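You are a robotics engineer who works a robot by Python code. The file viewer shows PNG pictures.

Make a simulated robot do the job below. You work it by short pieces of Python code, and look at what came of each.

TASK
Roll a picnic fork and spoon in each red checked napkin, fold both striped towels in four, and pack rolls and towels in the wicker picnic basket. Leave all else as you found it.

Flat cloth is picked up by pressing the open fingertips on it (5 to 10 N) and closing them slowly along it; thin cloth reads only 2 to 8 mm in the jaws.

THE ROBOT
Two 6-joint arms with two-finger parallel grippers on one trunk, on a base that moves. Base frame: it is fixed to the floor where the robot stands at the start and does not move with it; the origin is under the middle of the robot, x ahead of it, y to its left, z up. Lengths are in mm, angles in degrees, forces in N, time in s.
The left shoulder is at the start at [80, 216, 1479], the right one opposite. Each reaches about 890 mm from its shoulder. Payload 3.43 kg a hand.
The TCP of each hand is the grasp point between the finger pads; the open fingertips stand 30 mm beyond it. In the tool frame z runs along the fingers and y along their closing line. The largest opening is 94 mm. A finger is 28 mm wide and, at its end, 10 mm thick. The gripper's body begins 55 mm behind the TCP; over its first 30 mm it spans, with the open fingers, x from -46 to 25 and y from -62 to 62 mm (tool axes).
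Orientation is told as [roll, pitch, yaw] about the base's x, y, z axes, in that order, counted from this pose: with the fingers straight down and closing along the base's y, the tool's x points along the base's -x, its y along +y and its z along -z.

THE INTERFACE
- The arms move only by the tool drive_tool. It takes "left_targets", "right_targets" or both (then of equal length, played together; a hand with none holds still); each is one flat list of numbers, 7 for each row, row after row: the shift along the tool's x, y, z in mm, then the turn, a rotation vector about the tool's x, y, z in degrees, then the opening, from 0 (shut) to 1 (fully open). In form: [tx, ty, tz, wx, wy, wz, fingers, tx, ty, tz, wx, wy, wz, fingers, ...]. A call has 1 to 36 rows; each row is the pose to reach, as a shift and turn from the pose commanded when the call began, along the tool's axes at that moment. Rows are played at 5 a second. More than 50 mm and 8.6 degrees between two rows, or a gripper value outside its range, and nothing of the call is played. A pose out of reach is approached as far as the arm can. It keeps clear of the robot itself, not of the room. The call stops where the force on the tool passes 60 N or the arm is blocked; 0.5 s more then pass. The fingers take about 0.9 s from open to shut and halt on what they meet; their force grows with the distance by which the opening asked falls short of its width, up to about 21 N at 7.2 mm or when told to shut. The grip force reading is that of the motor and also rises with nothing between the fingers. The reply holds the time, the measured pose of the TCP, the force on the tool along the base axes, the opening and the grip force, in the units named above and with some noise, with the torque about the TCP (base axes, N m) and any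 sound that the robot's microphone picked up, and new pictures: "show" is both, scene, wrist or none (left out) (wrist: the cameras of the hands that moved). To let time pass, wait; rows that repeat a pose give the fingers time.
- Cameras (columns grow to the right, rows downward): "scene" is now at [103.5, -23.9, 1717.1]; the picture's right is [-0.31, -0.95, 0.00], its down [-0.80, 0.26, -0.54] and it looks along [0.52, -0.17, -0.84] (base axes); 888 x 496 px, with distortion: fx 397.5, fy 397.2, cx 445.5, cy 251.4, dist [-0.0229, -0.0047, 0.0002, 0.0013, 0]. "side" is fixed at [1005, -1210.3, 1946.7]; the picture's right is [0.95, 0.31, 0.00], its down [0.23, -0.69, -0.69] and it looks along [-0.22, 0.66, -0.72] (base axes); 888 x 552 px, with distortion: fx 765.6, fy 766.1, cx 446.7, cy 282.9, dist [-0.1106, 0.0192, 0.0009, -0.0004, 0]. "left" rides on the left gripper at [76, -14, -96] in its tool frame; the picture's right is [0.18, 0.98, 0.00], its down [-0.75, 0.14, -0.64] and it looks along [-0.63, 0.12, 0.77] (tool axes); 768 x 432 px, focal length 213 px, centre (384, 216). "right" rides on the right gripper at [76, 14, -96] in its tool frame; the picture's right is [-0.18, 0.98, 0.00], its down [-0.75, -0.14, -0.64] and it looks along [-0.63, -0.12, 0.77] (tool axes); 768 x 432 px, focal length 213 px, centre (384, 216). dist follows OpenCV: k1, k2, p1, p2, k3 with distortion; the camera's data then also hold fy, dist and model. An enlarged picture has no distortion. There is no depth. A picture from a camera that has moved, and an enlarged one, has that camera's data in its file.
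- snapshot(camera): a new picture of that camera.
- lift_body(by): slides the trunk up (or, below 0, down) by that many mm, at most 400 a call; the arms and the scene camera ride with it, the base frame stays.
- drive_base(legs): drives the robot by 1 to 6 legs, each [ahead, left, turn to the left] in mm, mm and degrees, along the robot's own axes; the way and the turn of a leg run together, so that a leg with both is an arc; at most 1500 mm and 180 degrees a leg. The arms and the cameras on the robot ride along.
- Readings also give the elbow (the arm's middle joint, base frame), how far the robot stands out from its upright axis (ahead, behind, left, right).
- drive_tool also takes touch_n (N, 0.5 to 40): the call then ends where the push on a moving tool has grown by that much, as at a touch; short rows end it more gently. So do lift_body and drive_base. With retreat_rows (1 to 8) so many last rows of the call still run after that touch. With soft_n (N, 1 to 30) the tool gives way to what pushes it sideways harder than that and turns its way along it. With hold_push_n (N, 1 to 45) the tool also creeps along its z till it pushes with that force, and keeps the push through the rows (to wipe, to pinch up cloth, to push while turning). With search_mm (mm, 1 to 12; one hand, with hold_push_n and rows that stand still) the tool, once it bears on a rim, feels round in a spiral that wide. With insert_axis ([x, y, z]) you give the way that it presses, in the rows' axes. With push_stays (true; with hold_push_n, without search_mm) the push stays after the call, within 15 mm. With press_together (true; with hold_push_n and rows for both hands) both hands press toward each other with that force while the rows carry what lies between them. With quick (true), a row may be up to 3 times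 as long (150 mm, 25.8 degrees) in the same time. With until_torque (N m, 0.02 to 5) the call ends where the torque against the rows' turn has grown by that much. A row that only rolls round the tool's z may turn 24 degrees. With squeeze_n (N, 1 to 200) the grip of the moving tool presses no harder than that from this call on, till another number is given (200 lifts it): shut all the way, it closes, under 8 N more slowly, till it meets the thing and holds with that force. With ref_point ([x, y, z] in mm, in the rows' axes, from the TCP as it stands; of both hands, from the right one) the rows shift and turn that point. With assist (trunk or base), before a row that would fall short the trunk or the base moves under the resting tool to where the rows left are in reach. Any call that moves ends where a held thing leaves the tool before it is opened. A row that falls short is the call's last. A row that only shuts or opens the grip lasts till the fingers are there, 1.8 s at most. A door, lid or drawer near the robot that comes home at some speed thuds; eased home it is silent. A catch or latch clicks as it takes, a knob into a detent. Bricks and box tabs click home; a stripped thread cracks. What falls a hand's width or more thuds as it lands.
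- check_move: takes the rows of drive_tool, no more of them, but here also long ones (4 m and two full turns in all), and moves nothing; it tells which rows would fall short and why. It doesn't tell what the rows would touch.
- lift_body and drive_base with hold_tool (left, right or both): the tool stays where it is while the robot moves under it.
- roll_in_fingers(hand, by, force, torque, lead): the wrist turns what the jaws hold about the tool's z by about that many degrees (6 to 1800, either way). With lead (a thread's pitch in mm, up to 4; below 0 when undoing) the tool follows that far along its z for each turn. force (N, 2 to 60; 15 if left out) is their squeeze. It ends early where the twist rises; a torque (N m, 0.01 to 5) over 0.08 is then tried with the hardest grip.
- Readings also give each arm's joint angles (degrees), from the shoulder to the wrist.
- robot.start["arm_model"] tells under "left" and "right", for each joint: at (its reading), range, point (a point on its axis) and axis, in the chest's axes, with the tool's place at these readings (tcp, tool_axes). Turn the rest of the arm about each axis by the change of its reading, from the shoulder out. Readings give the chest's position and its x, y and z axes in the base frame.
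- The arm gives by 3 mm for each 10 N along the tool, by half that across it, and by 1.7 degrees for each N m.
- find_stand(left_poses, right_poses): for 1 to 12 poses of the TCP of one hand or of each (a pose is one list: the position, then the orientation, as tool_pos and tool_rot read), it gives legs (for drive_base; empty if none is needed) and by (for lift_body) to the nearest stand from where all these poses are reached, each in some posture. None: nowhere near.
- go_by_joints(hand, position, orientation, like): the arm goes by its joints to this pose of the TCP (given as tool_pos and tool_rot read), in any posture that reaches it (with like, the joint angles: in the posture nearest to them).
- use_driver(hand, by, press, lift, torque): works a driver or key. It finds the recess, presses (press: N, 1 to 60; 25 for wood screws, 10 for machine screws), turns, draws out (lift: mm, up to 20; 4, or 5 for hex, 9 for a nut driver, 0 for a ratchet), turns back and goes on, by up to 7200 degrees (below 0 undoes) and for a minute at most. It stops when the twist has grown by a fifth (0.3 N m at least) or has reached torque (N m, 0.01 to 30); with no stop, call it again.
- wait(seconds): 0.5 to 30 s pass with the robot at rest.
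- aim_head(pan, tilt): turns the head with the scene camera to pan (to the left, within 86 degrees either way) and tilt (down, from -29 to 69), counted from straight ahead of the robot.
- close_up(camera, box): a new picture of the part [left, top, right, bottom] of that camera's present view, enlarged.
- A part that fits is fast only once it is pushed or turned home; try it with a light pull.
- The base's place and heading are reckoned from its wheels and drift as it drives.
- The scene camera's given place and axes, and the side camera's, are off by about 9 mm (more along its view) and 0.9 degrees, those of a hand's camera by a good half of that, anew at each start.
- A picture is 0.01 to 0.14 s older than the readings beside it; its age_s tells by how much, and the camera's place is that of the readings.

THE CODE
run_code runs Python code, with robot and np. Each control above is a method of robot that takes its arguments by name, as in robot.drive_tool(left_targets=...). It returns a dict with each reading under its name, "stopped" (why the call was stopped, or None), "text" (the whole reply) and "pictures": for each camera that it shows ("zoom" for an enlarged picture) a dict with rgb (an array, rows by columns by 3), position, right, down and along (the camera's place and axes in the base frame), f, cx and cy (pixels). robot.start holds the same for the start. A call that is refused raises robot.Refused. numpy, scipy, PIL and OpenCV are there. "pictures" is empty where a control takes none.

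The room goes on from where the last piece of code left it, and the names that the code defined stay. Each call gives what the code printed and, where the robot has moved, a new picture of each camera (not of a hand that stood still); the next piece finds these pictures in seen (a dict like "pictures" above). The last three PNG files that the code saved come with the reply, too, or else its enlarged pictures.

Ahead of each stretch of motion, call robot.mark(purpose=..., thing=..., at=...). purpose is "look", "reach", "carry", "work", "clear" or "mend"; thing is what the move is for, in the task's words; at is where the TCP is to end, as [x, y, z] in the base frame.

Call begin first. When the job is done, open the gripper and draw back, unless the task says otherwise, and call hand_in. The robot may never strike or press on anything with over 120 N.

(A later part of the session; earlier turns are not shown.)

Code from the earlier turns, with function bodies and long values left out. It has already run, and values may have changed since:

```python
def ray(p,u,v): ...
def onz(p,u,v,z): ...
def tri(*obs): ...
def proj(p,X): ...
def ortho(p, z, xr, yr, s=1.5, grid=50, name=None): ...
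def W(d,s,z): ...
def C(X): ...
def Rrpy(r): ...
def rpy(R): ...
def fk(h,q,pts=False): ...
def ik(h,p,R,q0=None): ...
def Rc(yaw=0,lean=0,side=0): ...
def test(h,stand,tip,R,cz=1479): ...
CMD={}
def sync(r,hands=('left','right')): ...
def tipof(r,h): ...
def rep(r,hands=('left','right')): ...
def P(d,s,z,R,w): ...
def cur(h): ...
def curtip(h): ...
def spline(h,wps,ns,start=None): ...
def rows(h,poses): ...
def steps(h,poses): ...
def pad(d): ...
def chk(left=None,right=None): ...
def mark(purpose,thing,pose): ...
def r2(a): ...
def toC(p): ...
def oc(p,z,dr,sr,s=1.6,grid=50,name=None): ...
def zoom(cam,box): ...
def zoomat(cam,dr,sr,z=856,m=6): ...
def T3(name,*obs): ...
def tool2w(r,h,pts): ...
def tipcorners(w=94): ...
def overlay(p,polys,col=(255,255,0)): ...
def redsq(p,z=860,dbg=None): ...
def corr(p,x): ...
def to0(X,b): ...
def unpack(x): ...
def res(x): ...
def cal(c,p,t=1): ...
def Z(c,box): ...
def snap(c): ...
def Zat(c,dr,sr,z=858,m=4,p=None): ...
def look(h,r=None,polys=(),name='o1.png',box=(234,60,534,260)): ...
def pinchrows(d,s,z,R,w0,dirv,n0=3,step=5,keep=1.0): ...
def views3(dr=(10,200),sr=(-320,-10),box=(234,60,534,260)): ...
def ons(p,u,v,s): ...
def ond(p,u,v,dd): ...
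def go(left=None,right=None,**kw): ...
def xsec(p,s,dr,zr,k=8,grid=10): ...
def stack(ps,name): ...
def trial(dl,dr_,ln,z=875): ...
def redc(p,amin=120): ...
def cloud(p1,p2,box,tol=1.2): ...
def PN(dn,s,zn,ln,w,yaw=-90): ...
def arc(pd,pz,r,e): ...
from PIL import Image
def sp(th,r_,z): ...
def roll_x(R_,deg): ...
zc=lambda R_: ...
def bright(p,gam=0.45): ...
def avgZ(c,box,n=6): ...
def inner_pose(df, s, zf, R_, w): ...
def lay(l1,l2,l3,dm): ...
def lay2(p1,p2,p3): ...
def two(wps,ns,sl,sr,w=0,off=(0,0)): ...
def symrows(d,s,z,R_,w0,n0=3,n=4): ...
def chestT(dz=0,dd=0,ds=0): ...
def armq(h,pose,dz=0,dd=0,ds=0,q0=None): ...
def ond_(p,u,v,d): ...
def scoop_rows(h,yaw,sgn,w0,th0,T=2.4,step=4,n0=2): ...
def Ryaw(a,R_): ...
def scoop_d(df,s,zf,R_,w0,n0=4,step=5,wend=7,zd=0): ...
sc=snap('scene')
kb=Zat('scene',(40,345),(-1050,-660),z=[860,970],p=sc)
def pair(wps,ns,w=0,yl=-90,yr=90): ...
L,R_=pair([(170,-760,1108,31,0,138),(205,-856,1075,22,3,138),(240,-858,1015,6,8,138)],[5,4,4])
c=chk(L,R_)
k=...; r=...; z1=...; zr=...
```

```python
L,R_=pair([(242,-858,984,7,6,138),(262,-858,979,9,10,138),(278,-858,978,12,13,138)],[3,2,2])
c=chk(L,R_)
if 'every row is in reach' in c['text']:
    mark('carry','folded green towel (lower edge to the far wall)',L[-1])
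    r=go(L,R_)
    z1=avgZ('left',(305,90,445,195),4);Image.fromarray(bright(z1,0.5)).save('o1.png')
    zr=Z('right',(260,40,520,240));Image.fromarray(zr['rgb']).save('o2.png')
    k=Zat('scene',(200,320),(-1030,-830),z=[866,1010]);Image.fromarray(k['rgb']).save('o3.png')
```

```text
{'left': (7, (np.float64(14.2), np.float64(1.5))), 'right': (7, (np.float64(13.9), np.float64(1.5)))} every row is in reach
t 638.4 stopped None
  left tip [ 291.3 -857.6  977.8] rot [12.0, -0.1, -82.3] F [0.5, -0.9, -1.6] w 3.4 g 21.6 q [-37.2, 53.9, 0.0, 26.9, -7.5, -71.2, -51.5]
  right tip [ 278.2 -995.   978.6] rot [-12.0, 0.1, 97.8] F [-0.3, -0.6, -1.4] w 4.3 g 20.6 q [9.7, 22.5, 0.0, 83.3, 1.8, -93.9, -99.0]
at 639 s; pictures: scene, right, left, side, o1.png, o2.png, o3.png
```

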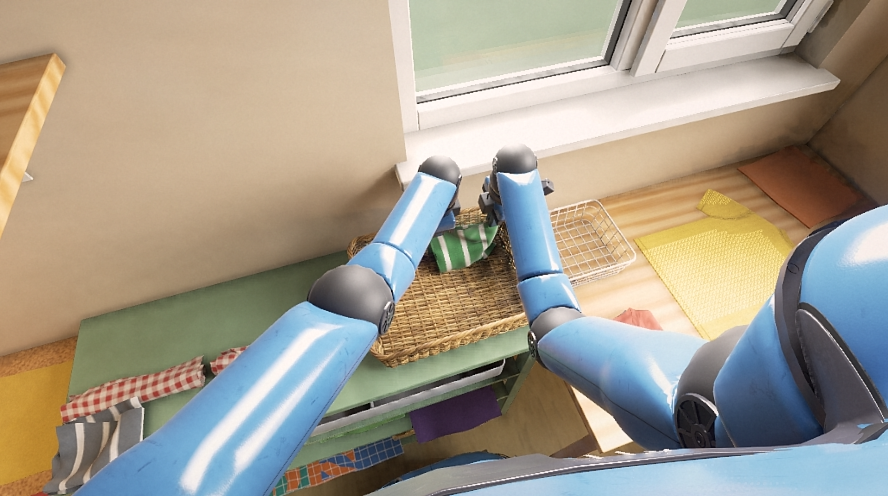

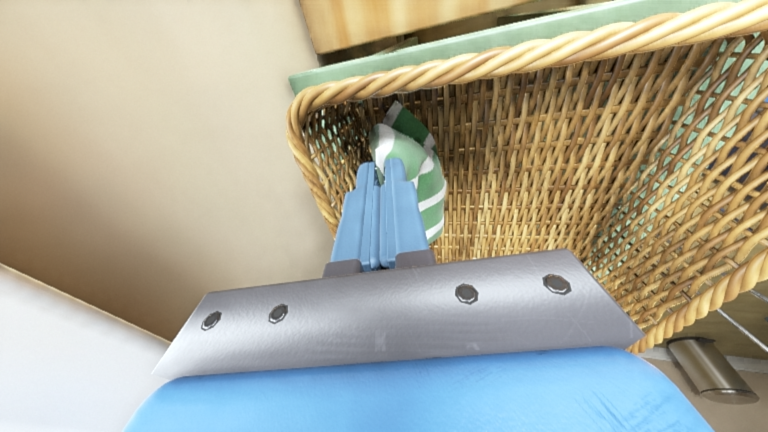

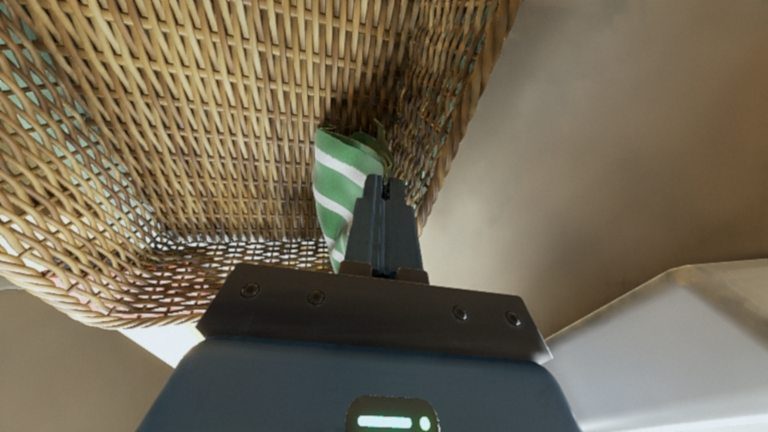

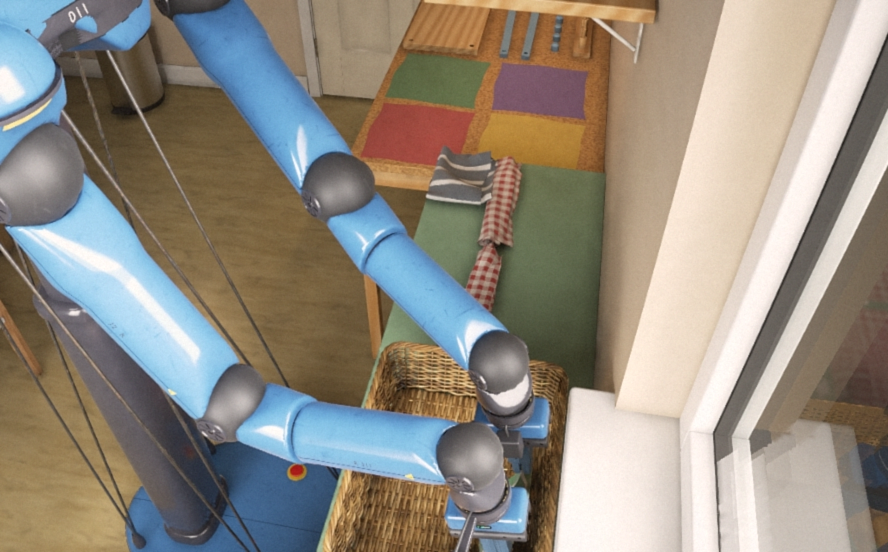

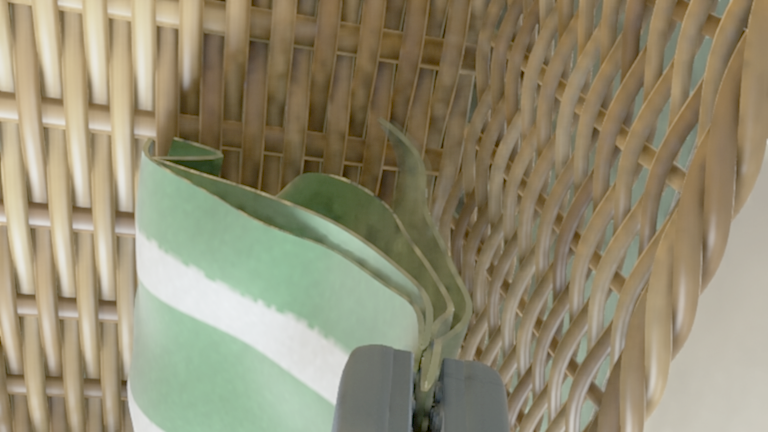

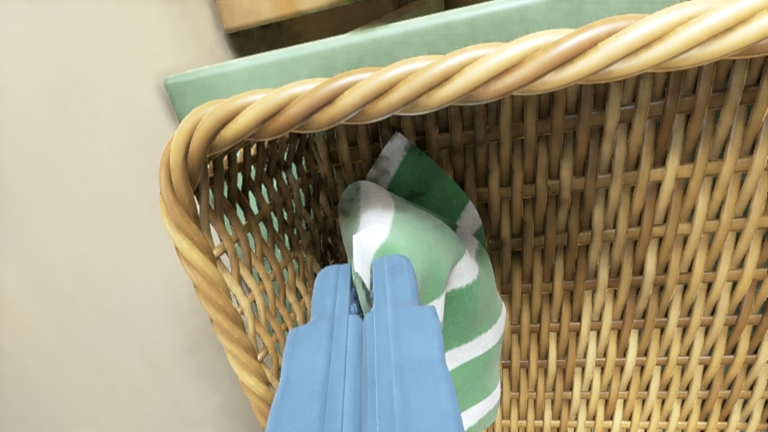

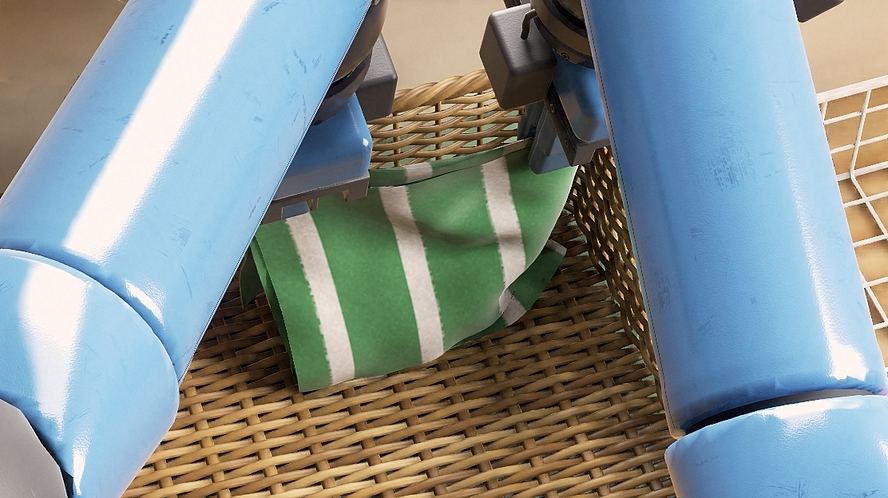

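```python
L,R_=pair([(276,-858,1005,14,14,138)],[3])
c=chk(L,R_)
if 'every row is in reach' in c['text']:
    mark('carry','folded green towel (lower edge to the far wall)',L[-1])
    r=go(L,R_)
    z1=avgZ('left',(305,90,445,195),4);Image.fromarray(bright(z1,0.5)).save('o1.png')
    zr=Z('right',(260,40,520,240));Image.fromarray(zr['rgb']).save('o2.png')
    k=Zat('scene',(200,320),(-1030,-830),z=[866,1010]);Image.fromarray(k['rgb']).save('o3.png')
```

```text
{'left': (3, (np.float64(9.0), np.float64(0.7))), 'right': (3, (np.float64(9.0), np.float64(0.7)))} every row is in reach
t 639.9 stopped None
  left tip [ 290.1 -857.8 1005.3] rot [13.9, 0.1, -82.4] F [-0.3, -1.4, -1.4] w 3.4 g 20.6 q [-37.8, 49.0, 0.0, 41.2, -8.6, -79.3, -52.0]
  right tip [ 275.9 -994.9 1005.6] rot [-14.0, 0.2, 97.9] F [0.1, 0.6, -0.6] w 4.3 g 20.7 q [9.9, 21.7, 0.0, 89.1, 2.1, -96.9, -99.0]
at 640 s; pictures: scene, right, left, side, o1.png, o2.png, o3.png
```

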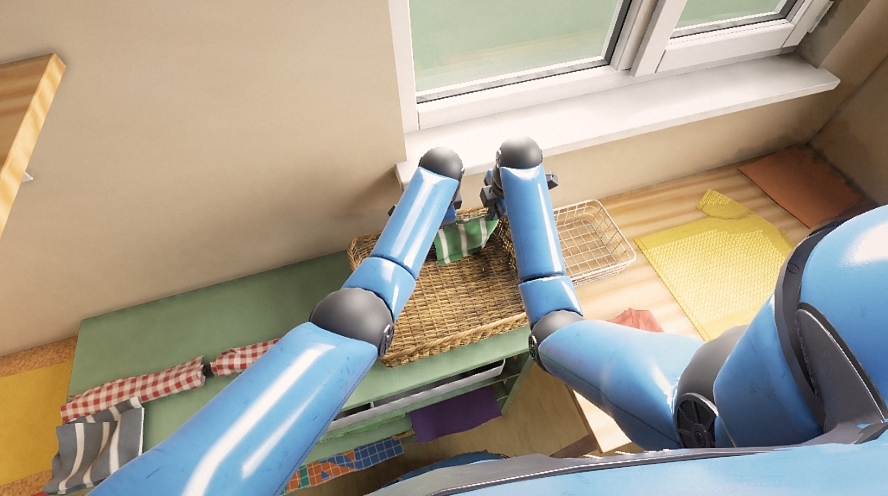

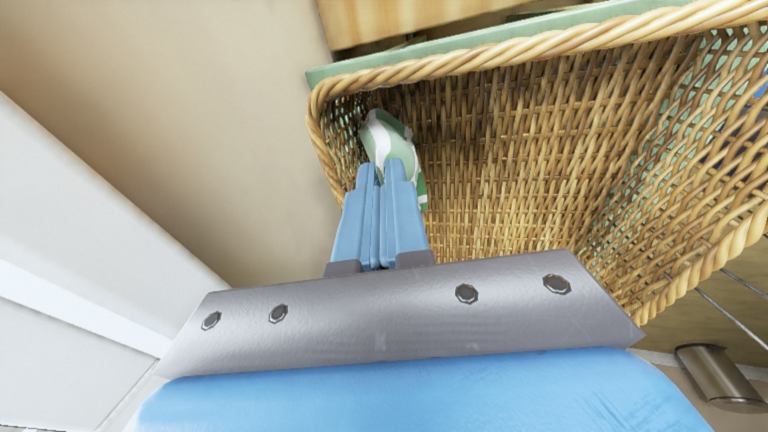

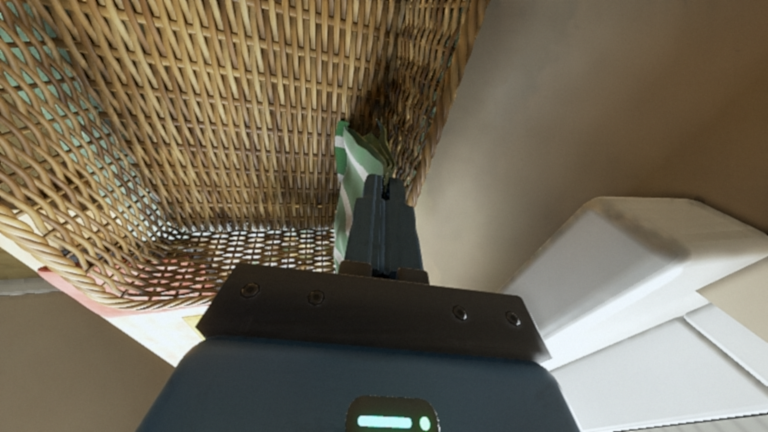

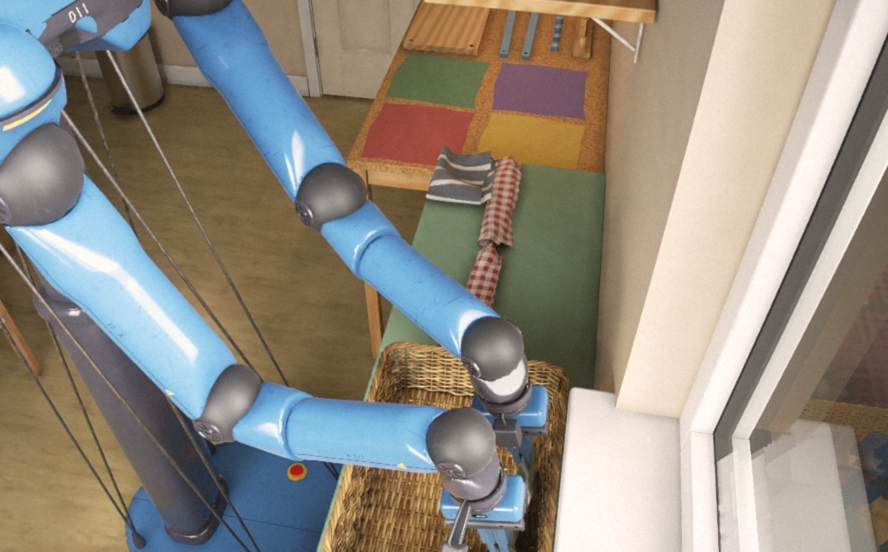

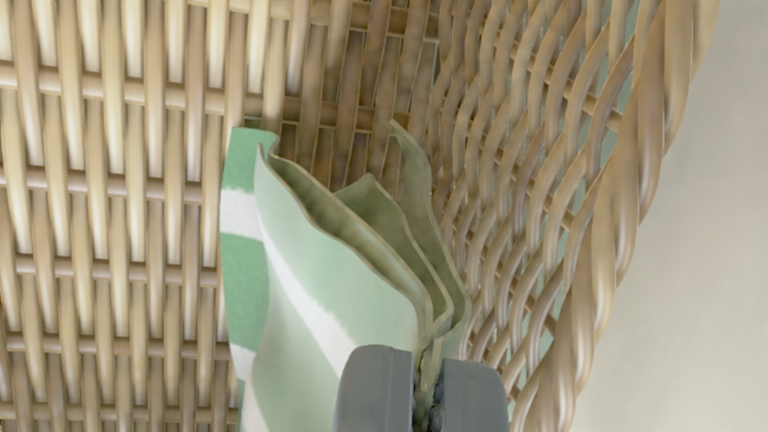

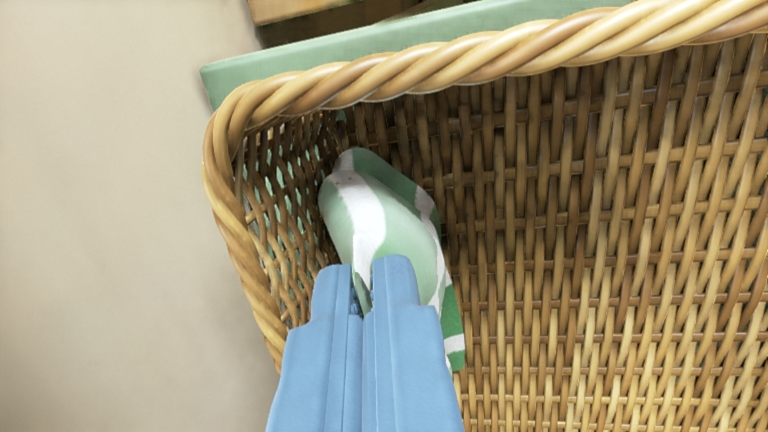

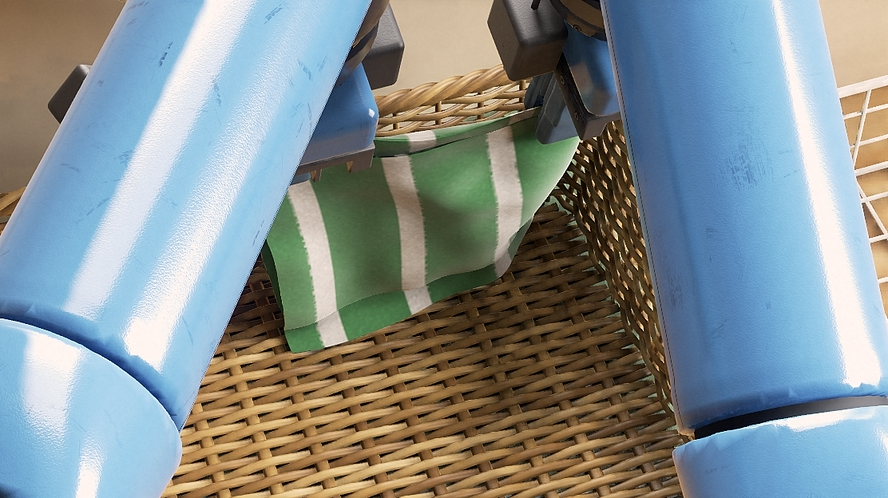

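```python
L,R_=pair([(284,-858,1024,24,20,137),(272,-858,1012,25,16,137),(243,-858,992,25,9,138),(218,-858,966,25,4,138)],[3,3,3,3])
c=chk(L,R_)
if 'every row is in reach' in c['text']:
    mark('carry','folded green towel (lay in the basket)',L[-1])
    r=go(L,R_)
    z1=avgZ('left',(305,90,475,205),4);Image.fromarray(bright(z1,0.5)).save('o1.png')
    zr=Z('right',(260,40,520,240));Image.fromarray(zr['rgb']).save('o2.png')
    g=Zat('side',(180,330),(-960,-820),z=[866,960]);Image.fromarray(g['rgb']).save('o3.png')
```

```text
{'left': (12, (np.float64(14.9), np.float64(3.3))), 'right': (12, (np.float64(12.7), np.float64(3.3)))} every row is in reach
t 643.0 stopped None
  left tip [ 221.5 -857.3  966.3] rot [24.9, -0.2, -82.2] F [0.1, -1.1, -0.8] w 3.4 g 21.4 q [-44.9, 29.6, 0.0, 66.6, -17.4, -78.3, -44.6]
  right tip [ 217.6 -995.3  966.8] rot [-24.9, 0.3, 97.9] F [-0.2, -0.3, -0.2] w 4.3 g 21.6 q [12.4, 4.6, 0.0, 102.8, 4.9, -83.0, -101.8]
at 643 s; pictures: scene, right, left, side, o1.png, o2.png, o3.png
```

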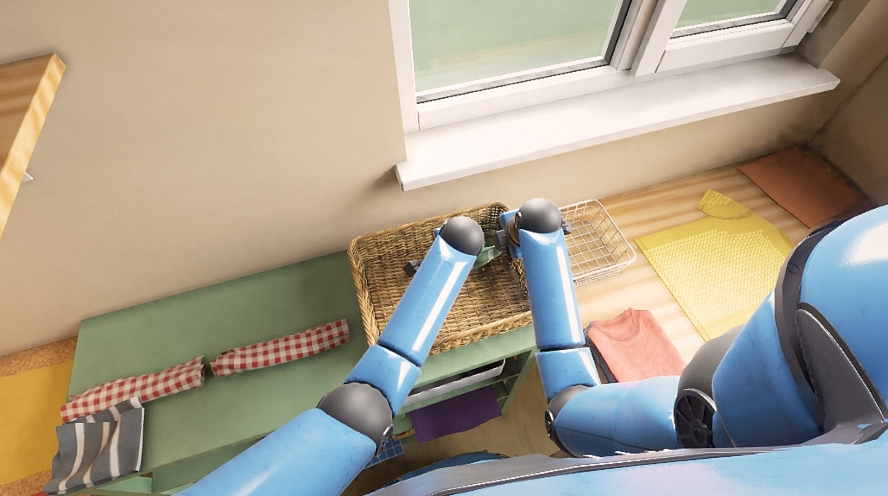

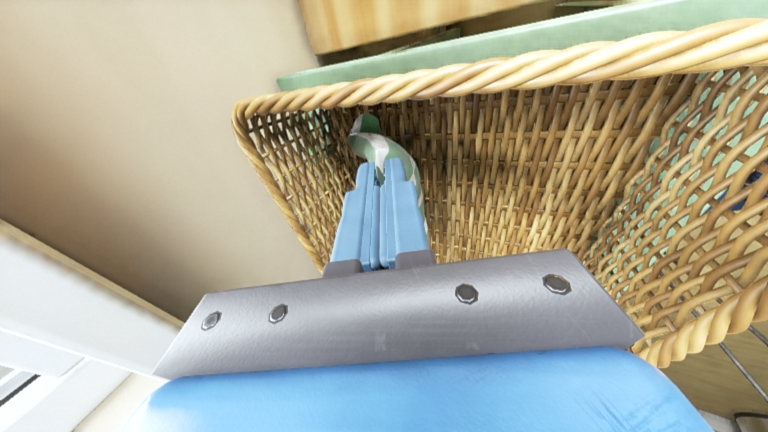

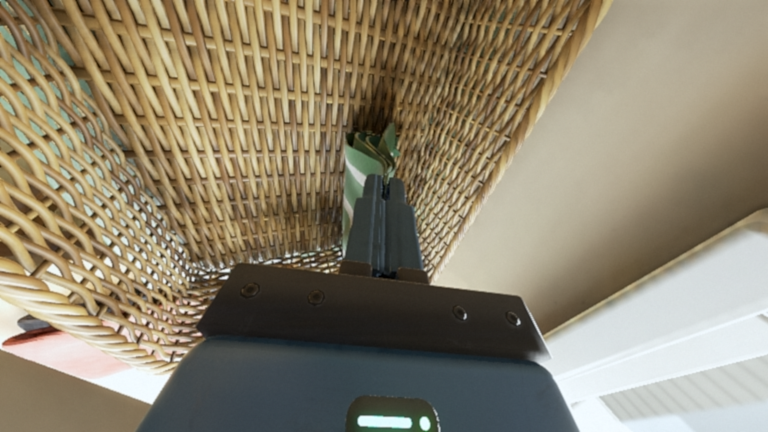

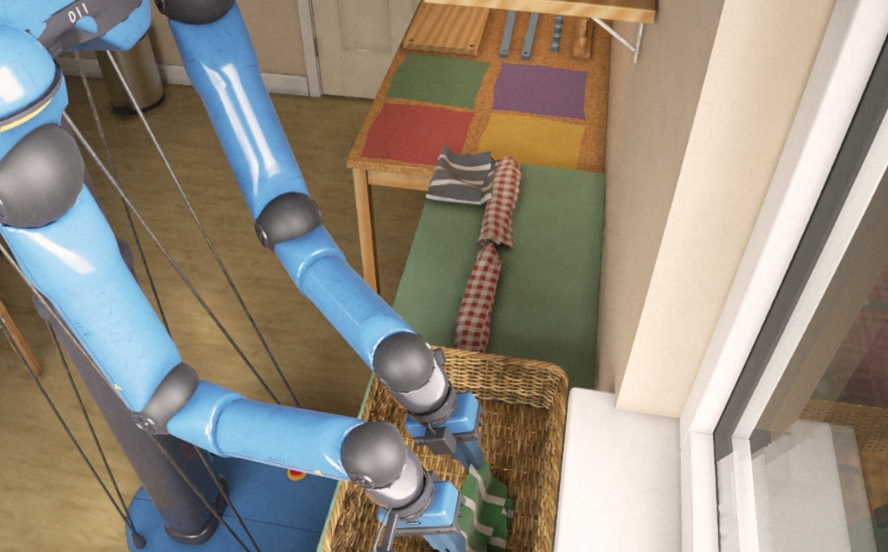

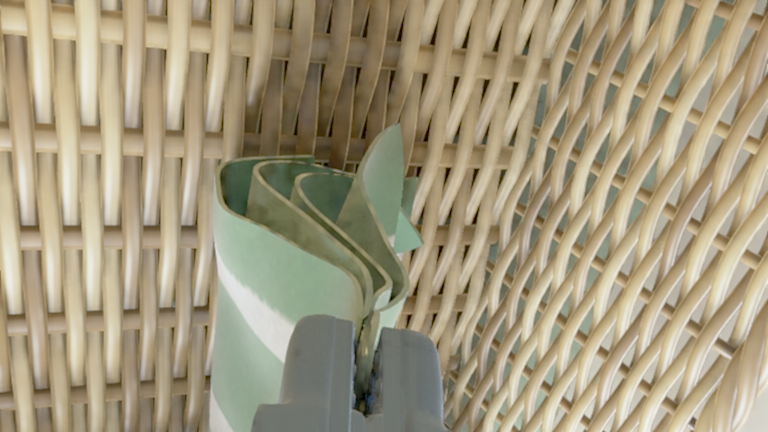

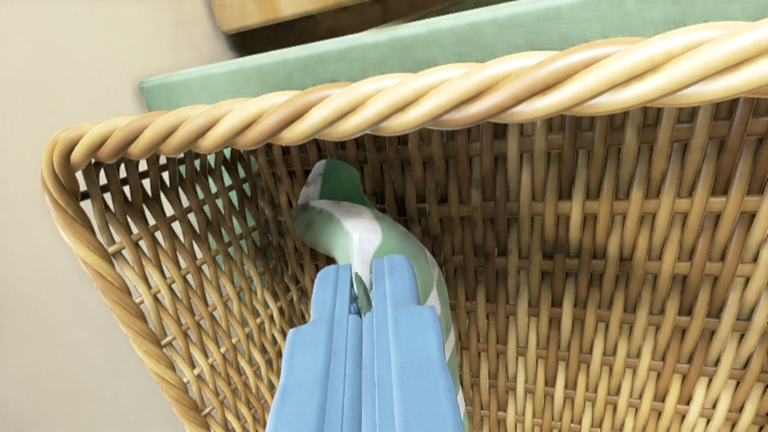

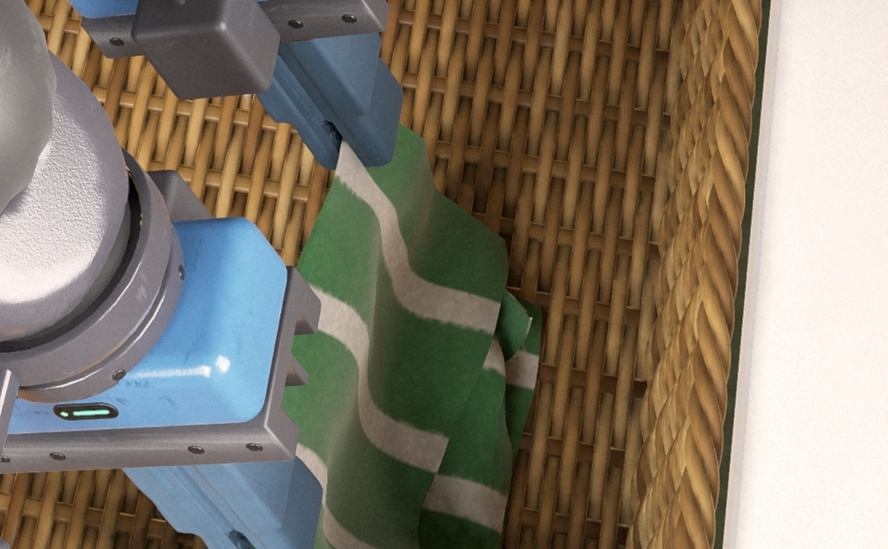

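```python
L,R_=pair([(195,-858,938,24,2,138),(174,-858,910,22,0,138),(163,-858,888,20,-1,138)],[3,3,3])
c=chk(L,R_)
if 'every row is in reach' in c['text']:
    mark('carry','folded green towel (lay in the basket)',L[-1])
    r=go(L,R_)
    z1=avgZ('left',(305,60,545,225),3);Image.fromarray(bright(z1,0.5)).save('o1.png')
    zr=Z('right',(220,60,500,240));Image.fromarray(bright(zr,0.7)).save('o2.png')
    g=Zat('side',(40,330),(-960,-800),z=[866,960]);Image.fromarray(g['rgb']).save('o3.png')
```

```text
{'left': (9, (np.float64(12.5), np.float64(0.7))), 'right': (9, (np.float64(12.1), np.float64(0.7)))} every row is in reach
t 645.3 stopped None
  left tip [ 162.5 -857.7  889.2] rot [20.4, -0.1, -82.2] F [-1.3, -1.4, 1.0] w 3.4 g 20.9 q [-48.4, 25.2, 0.0, 61.2, -15.7, -72.9, -39.2]
  right tip [ 162.7 -995.2  888.5] rot [-20.2, -0.1, 98.0] F [-1.2, -0.5, 0.0] w 4.3 g 20.8 q [13.9, -2.0, 0.0, 97.6, 4.9, -76.0, -104.0]
at 645 s; pictures: scene, right, left, side, o1.png, o2.png, o3.png
```

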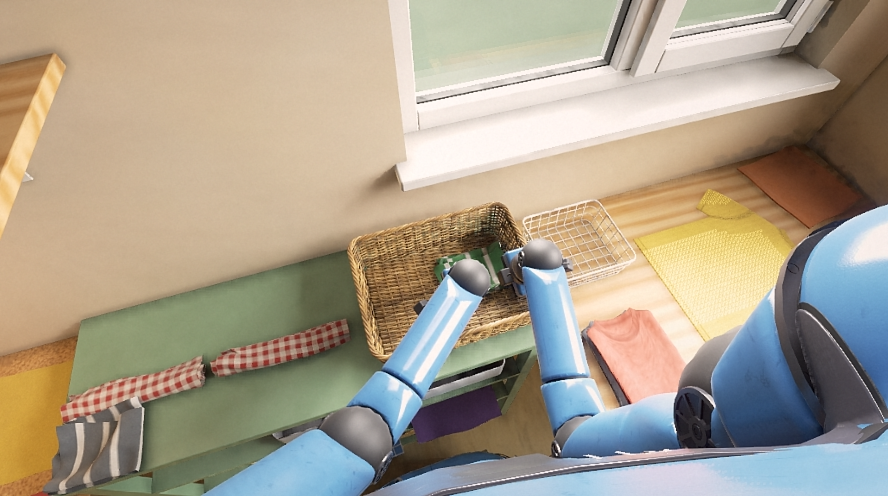

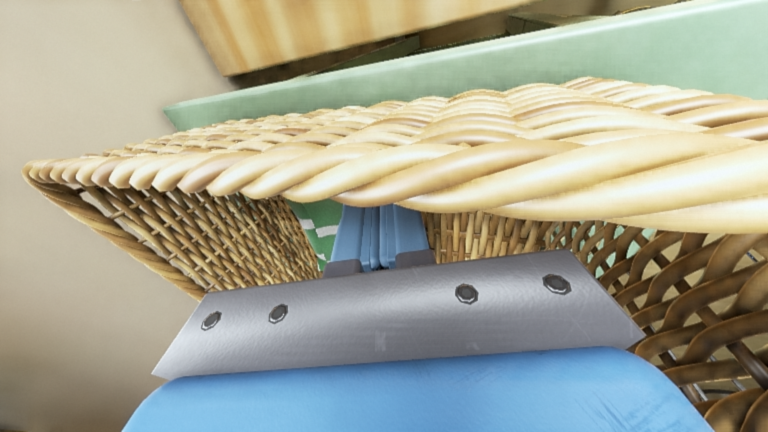

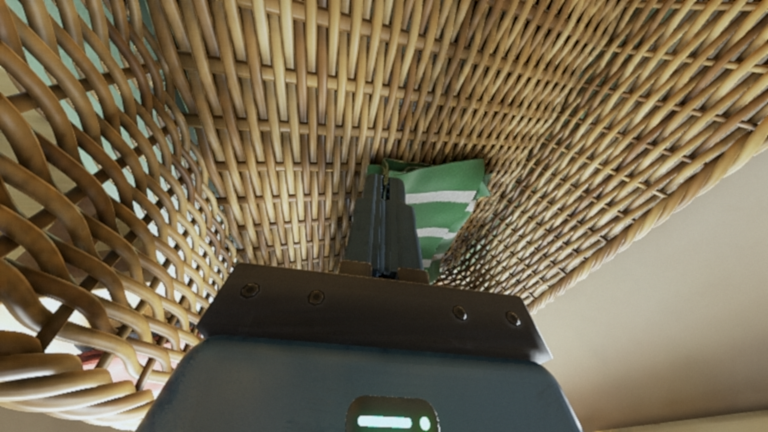

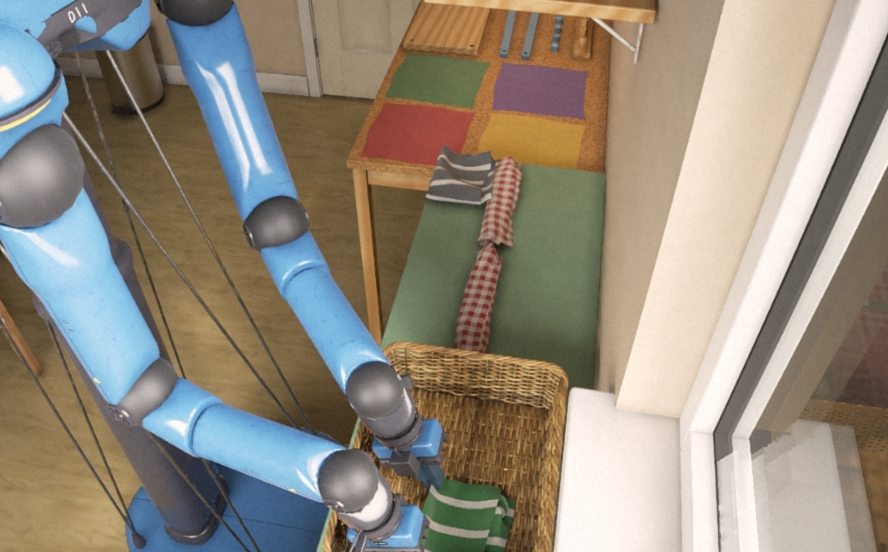

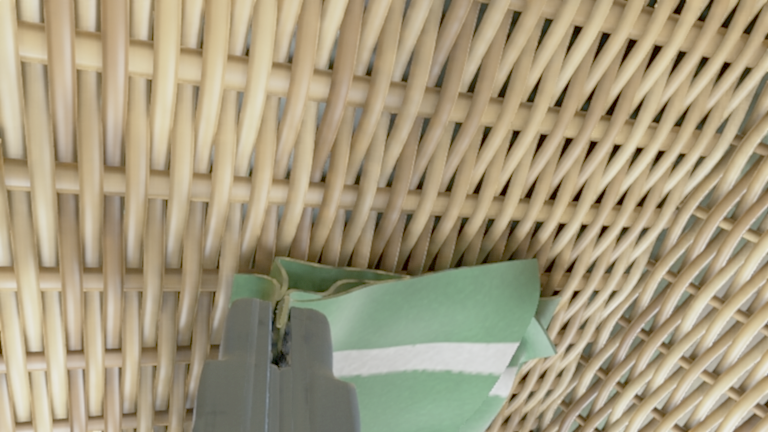

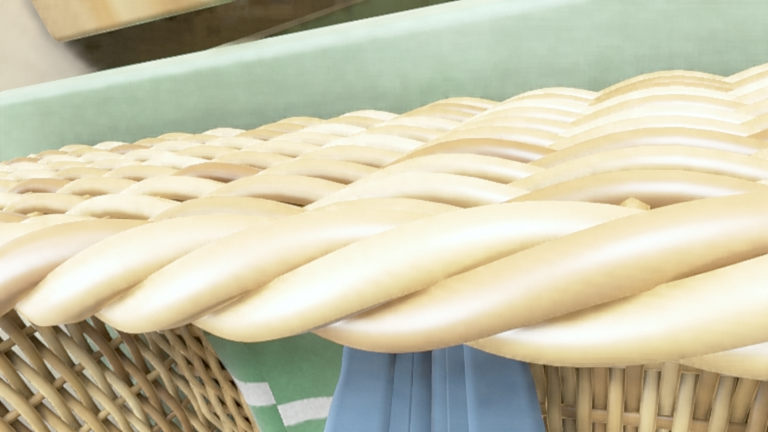

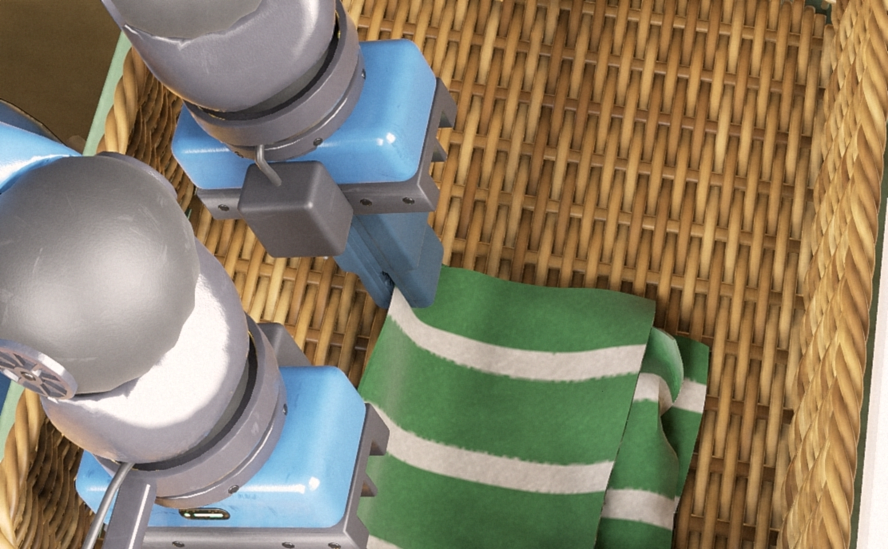

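```python
st=[P(160,-858,888,Rc(-90,19),16),P(161,-996,888,Rc(90,19),16)]
L=[st[0]]*2+spline('left',[P(150,-858,899,Rc(-90,16),17),P(146,-856,945,Rc(-90,14),22),P(135,-800,1008,Rc(-90,15),30),P(110,-640,1012,Rc(-90,15),32)],[2,2,3,5],start=st[0])
R_=[st[1]]*2+spline('right',[P(151,-996,899,Rc(90,16),17),P(146,-994,945,Rc(90,14),22),P(135,-940,1008,Rc(90,15),30),P(110,-780,1012,Rc(90,15),32)],[2,2,3,5],start=st[1])
c=chk(L,R_)
if 'every row is in reach' in c['text']:
    mark('clear','folded green towel (let go)',L[-1])
    r=go(L,R_)
    k=Zat('scene',(130,330),(-1035,-820),z=[866,890]);Image.fromarray(k['rgb']).save('o1.png')
    g=Zat('side',(130,330),(-960,-820),z=[866,890]);Image.fromarray(g['rgb']).save('o2.png')
    k2=Zat('scene',(-10,160),(-190,20),z=[860,890]);Image.fromarray(k2['rgb']).save('o3.png')
```

```text
{'left': (14, (np.float64(39.2), np.float64(1.5))), 'right': (14, (np.float64(39.5), np.float64(1.5)))} every row is in reach
t 648.6 stopped None
  left tip [ 109.3 -639.2 1011.8] rot [15.1, -0.1, -82.0] F [-0.1, 1.0, -0.9] w 30.4 g 0.0 q [-27.4, 1.3, 0.0, 117.7, -7.0, -105.3, -65.5]
  right tip [ 109.8 -778.9 1011.8] rot [-15.1, 0.0, 97.9] F [-0.2, -0.7, -0.2] w 30.3 g 0.0 q [-24.0, -0.2, 0.0, 119.4, -6.4, -105.3, -68.1]
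at 649 s; pictures: scene, right, left, side, o1.png, o2.png, o3.png
```

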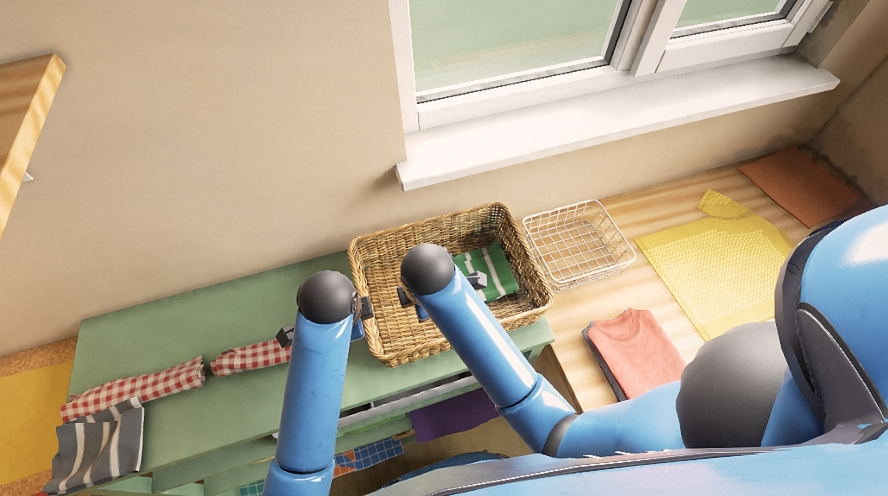

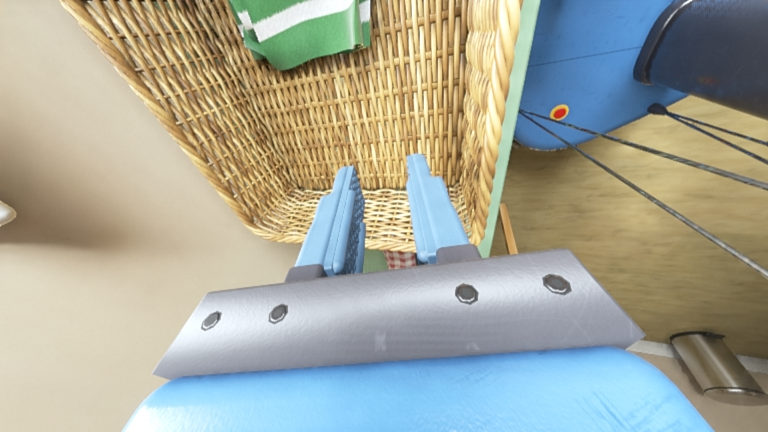

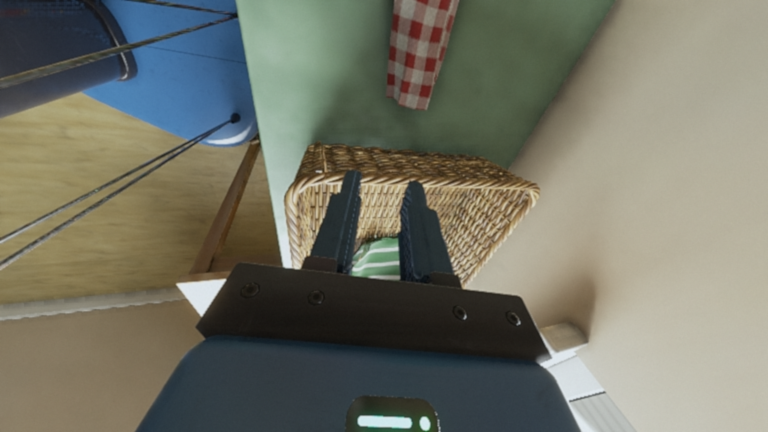

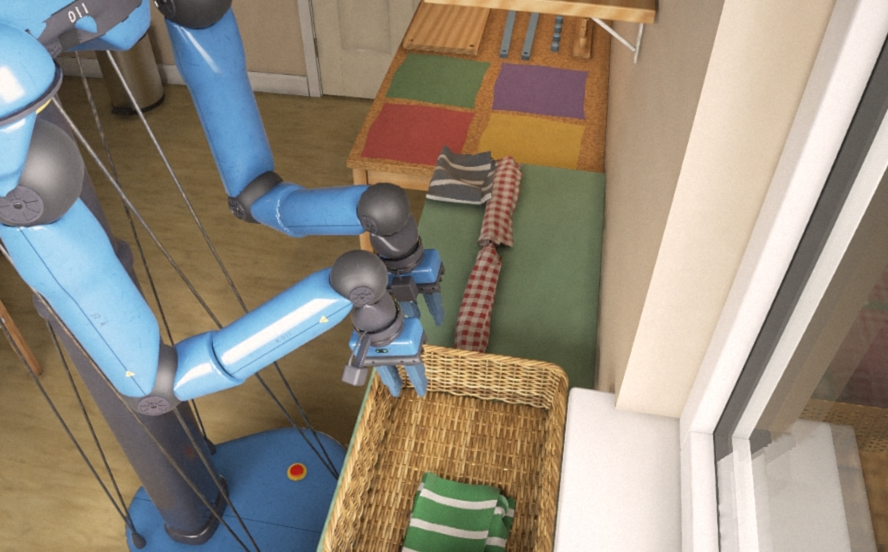

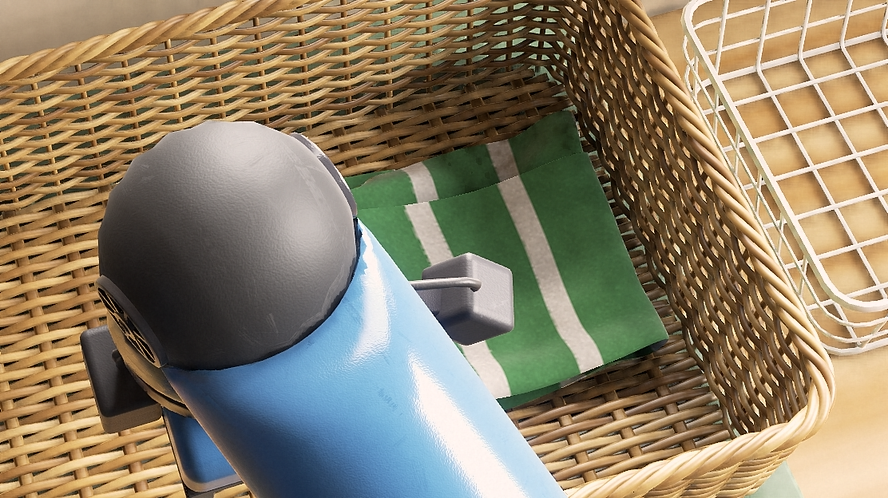

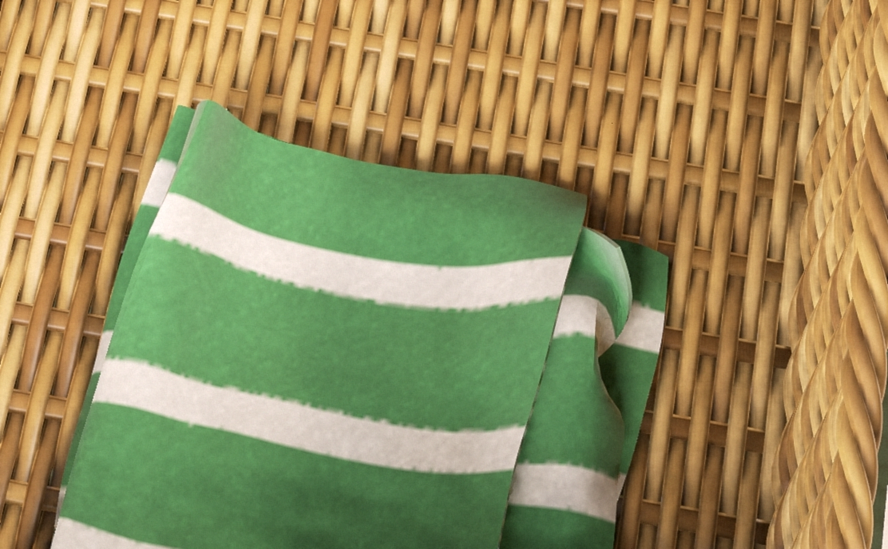

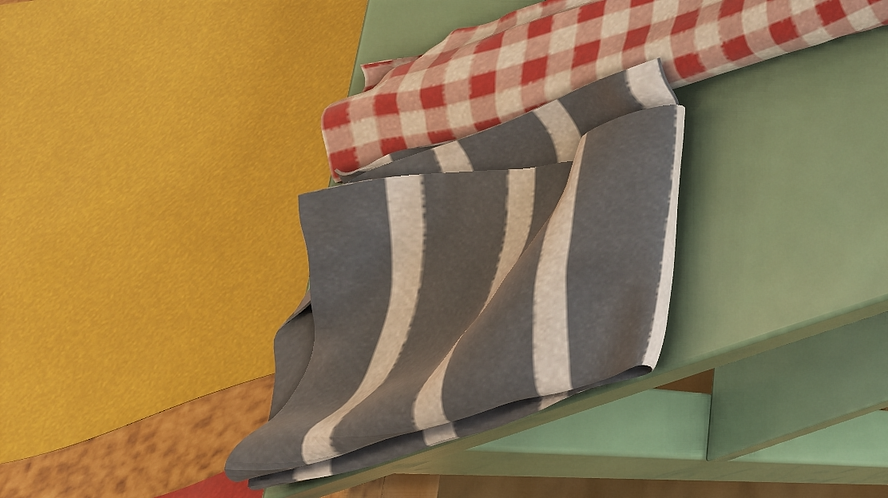

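```python
mark('reach','folded grey towel',P(110,-325,1012,Rc(-90,15),30))
r=robot.drive_base(legs=[[-2,312,0]]);sync(r);rep(r);CMD['left'][2]=30.4;CMD['right'][2]=30.3
print(r['robot x, y, heading'],C(list(r['robot x, y, heading'][:2])+[0]))
k=Zat('scene',(-10,160),(-190,30),z=[860,890]);g=Zat('side',(-10,160),(-190,30),z=[860,890])
a=oc(k,868,(-20,210),(-200,40),3,20);b=oc(g,868,(-20,210),(-200,40),3,20)
Image.fromarray(np.hstack([a,b])).save('o1.png')
Image.fromarray(k['rgb']).save('o2.png');Image.fromarray(g['rgb']).save('o3.png')
```

```text
t 651.2 stopped None
  left tip [ 105.3 -325.1 1012.1] rot [15.1, 0.1, -81.9] F [-0.1, -1.4, -0.4] w 30.4 g 0.0 q [-27.4, 1.4, 0.0, 117.6, -7.1, -105.4, -65.4]
  right tip [ 106.1 -465.  1012. ] rot [-15.1, -0.2, 98.0] F [-1.5, -0.8, -0.9] w 30.3 g 0.1 q [-23.9, -0.2, 0.0, 119.5, -6.3, -105.3, -68.3]
[255.0, -255.4, 8.1] [-334.9 -384.     0. ]
at 651 s; pictures: scene, right, left, side, o1.png, o2.png, o3.png
```

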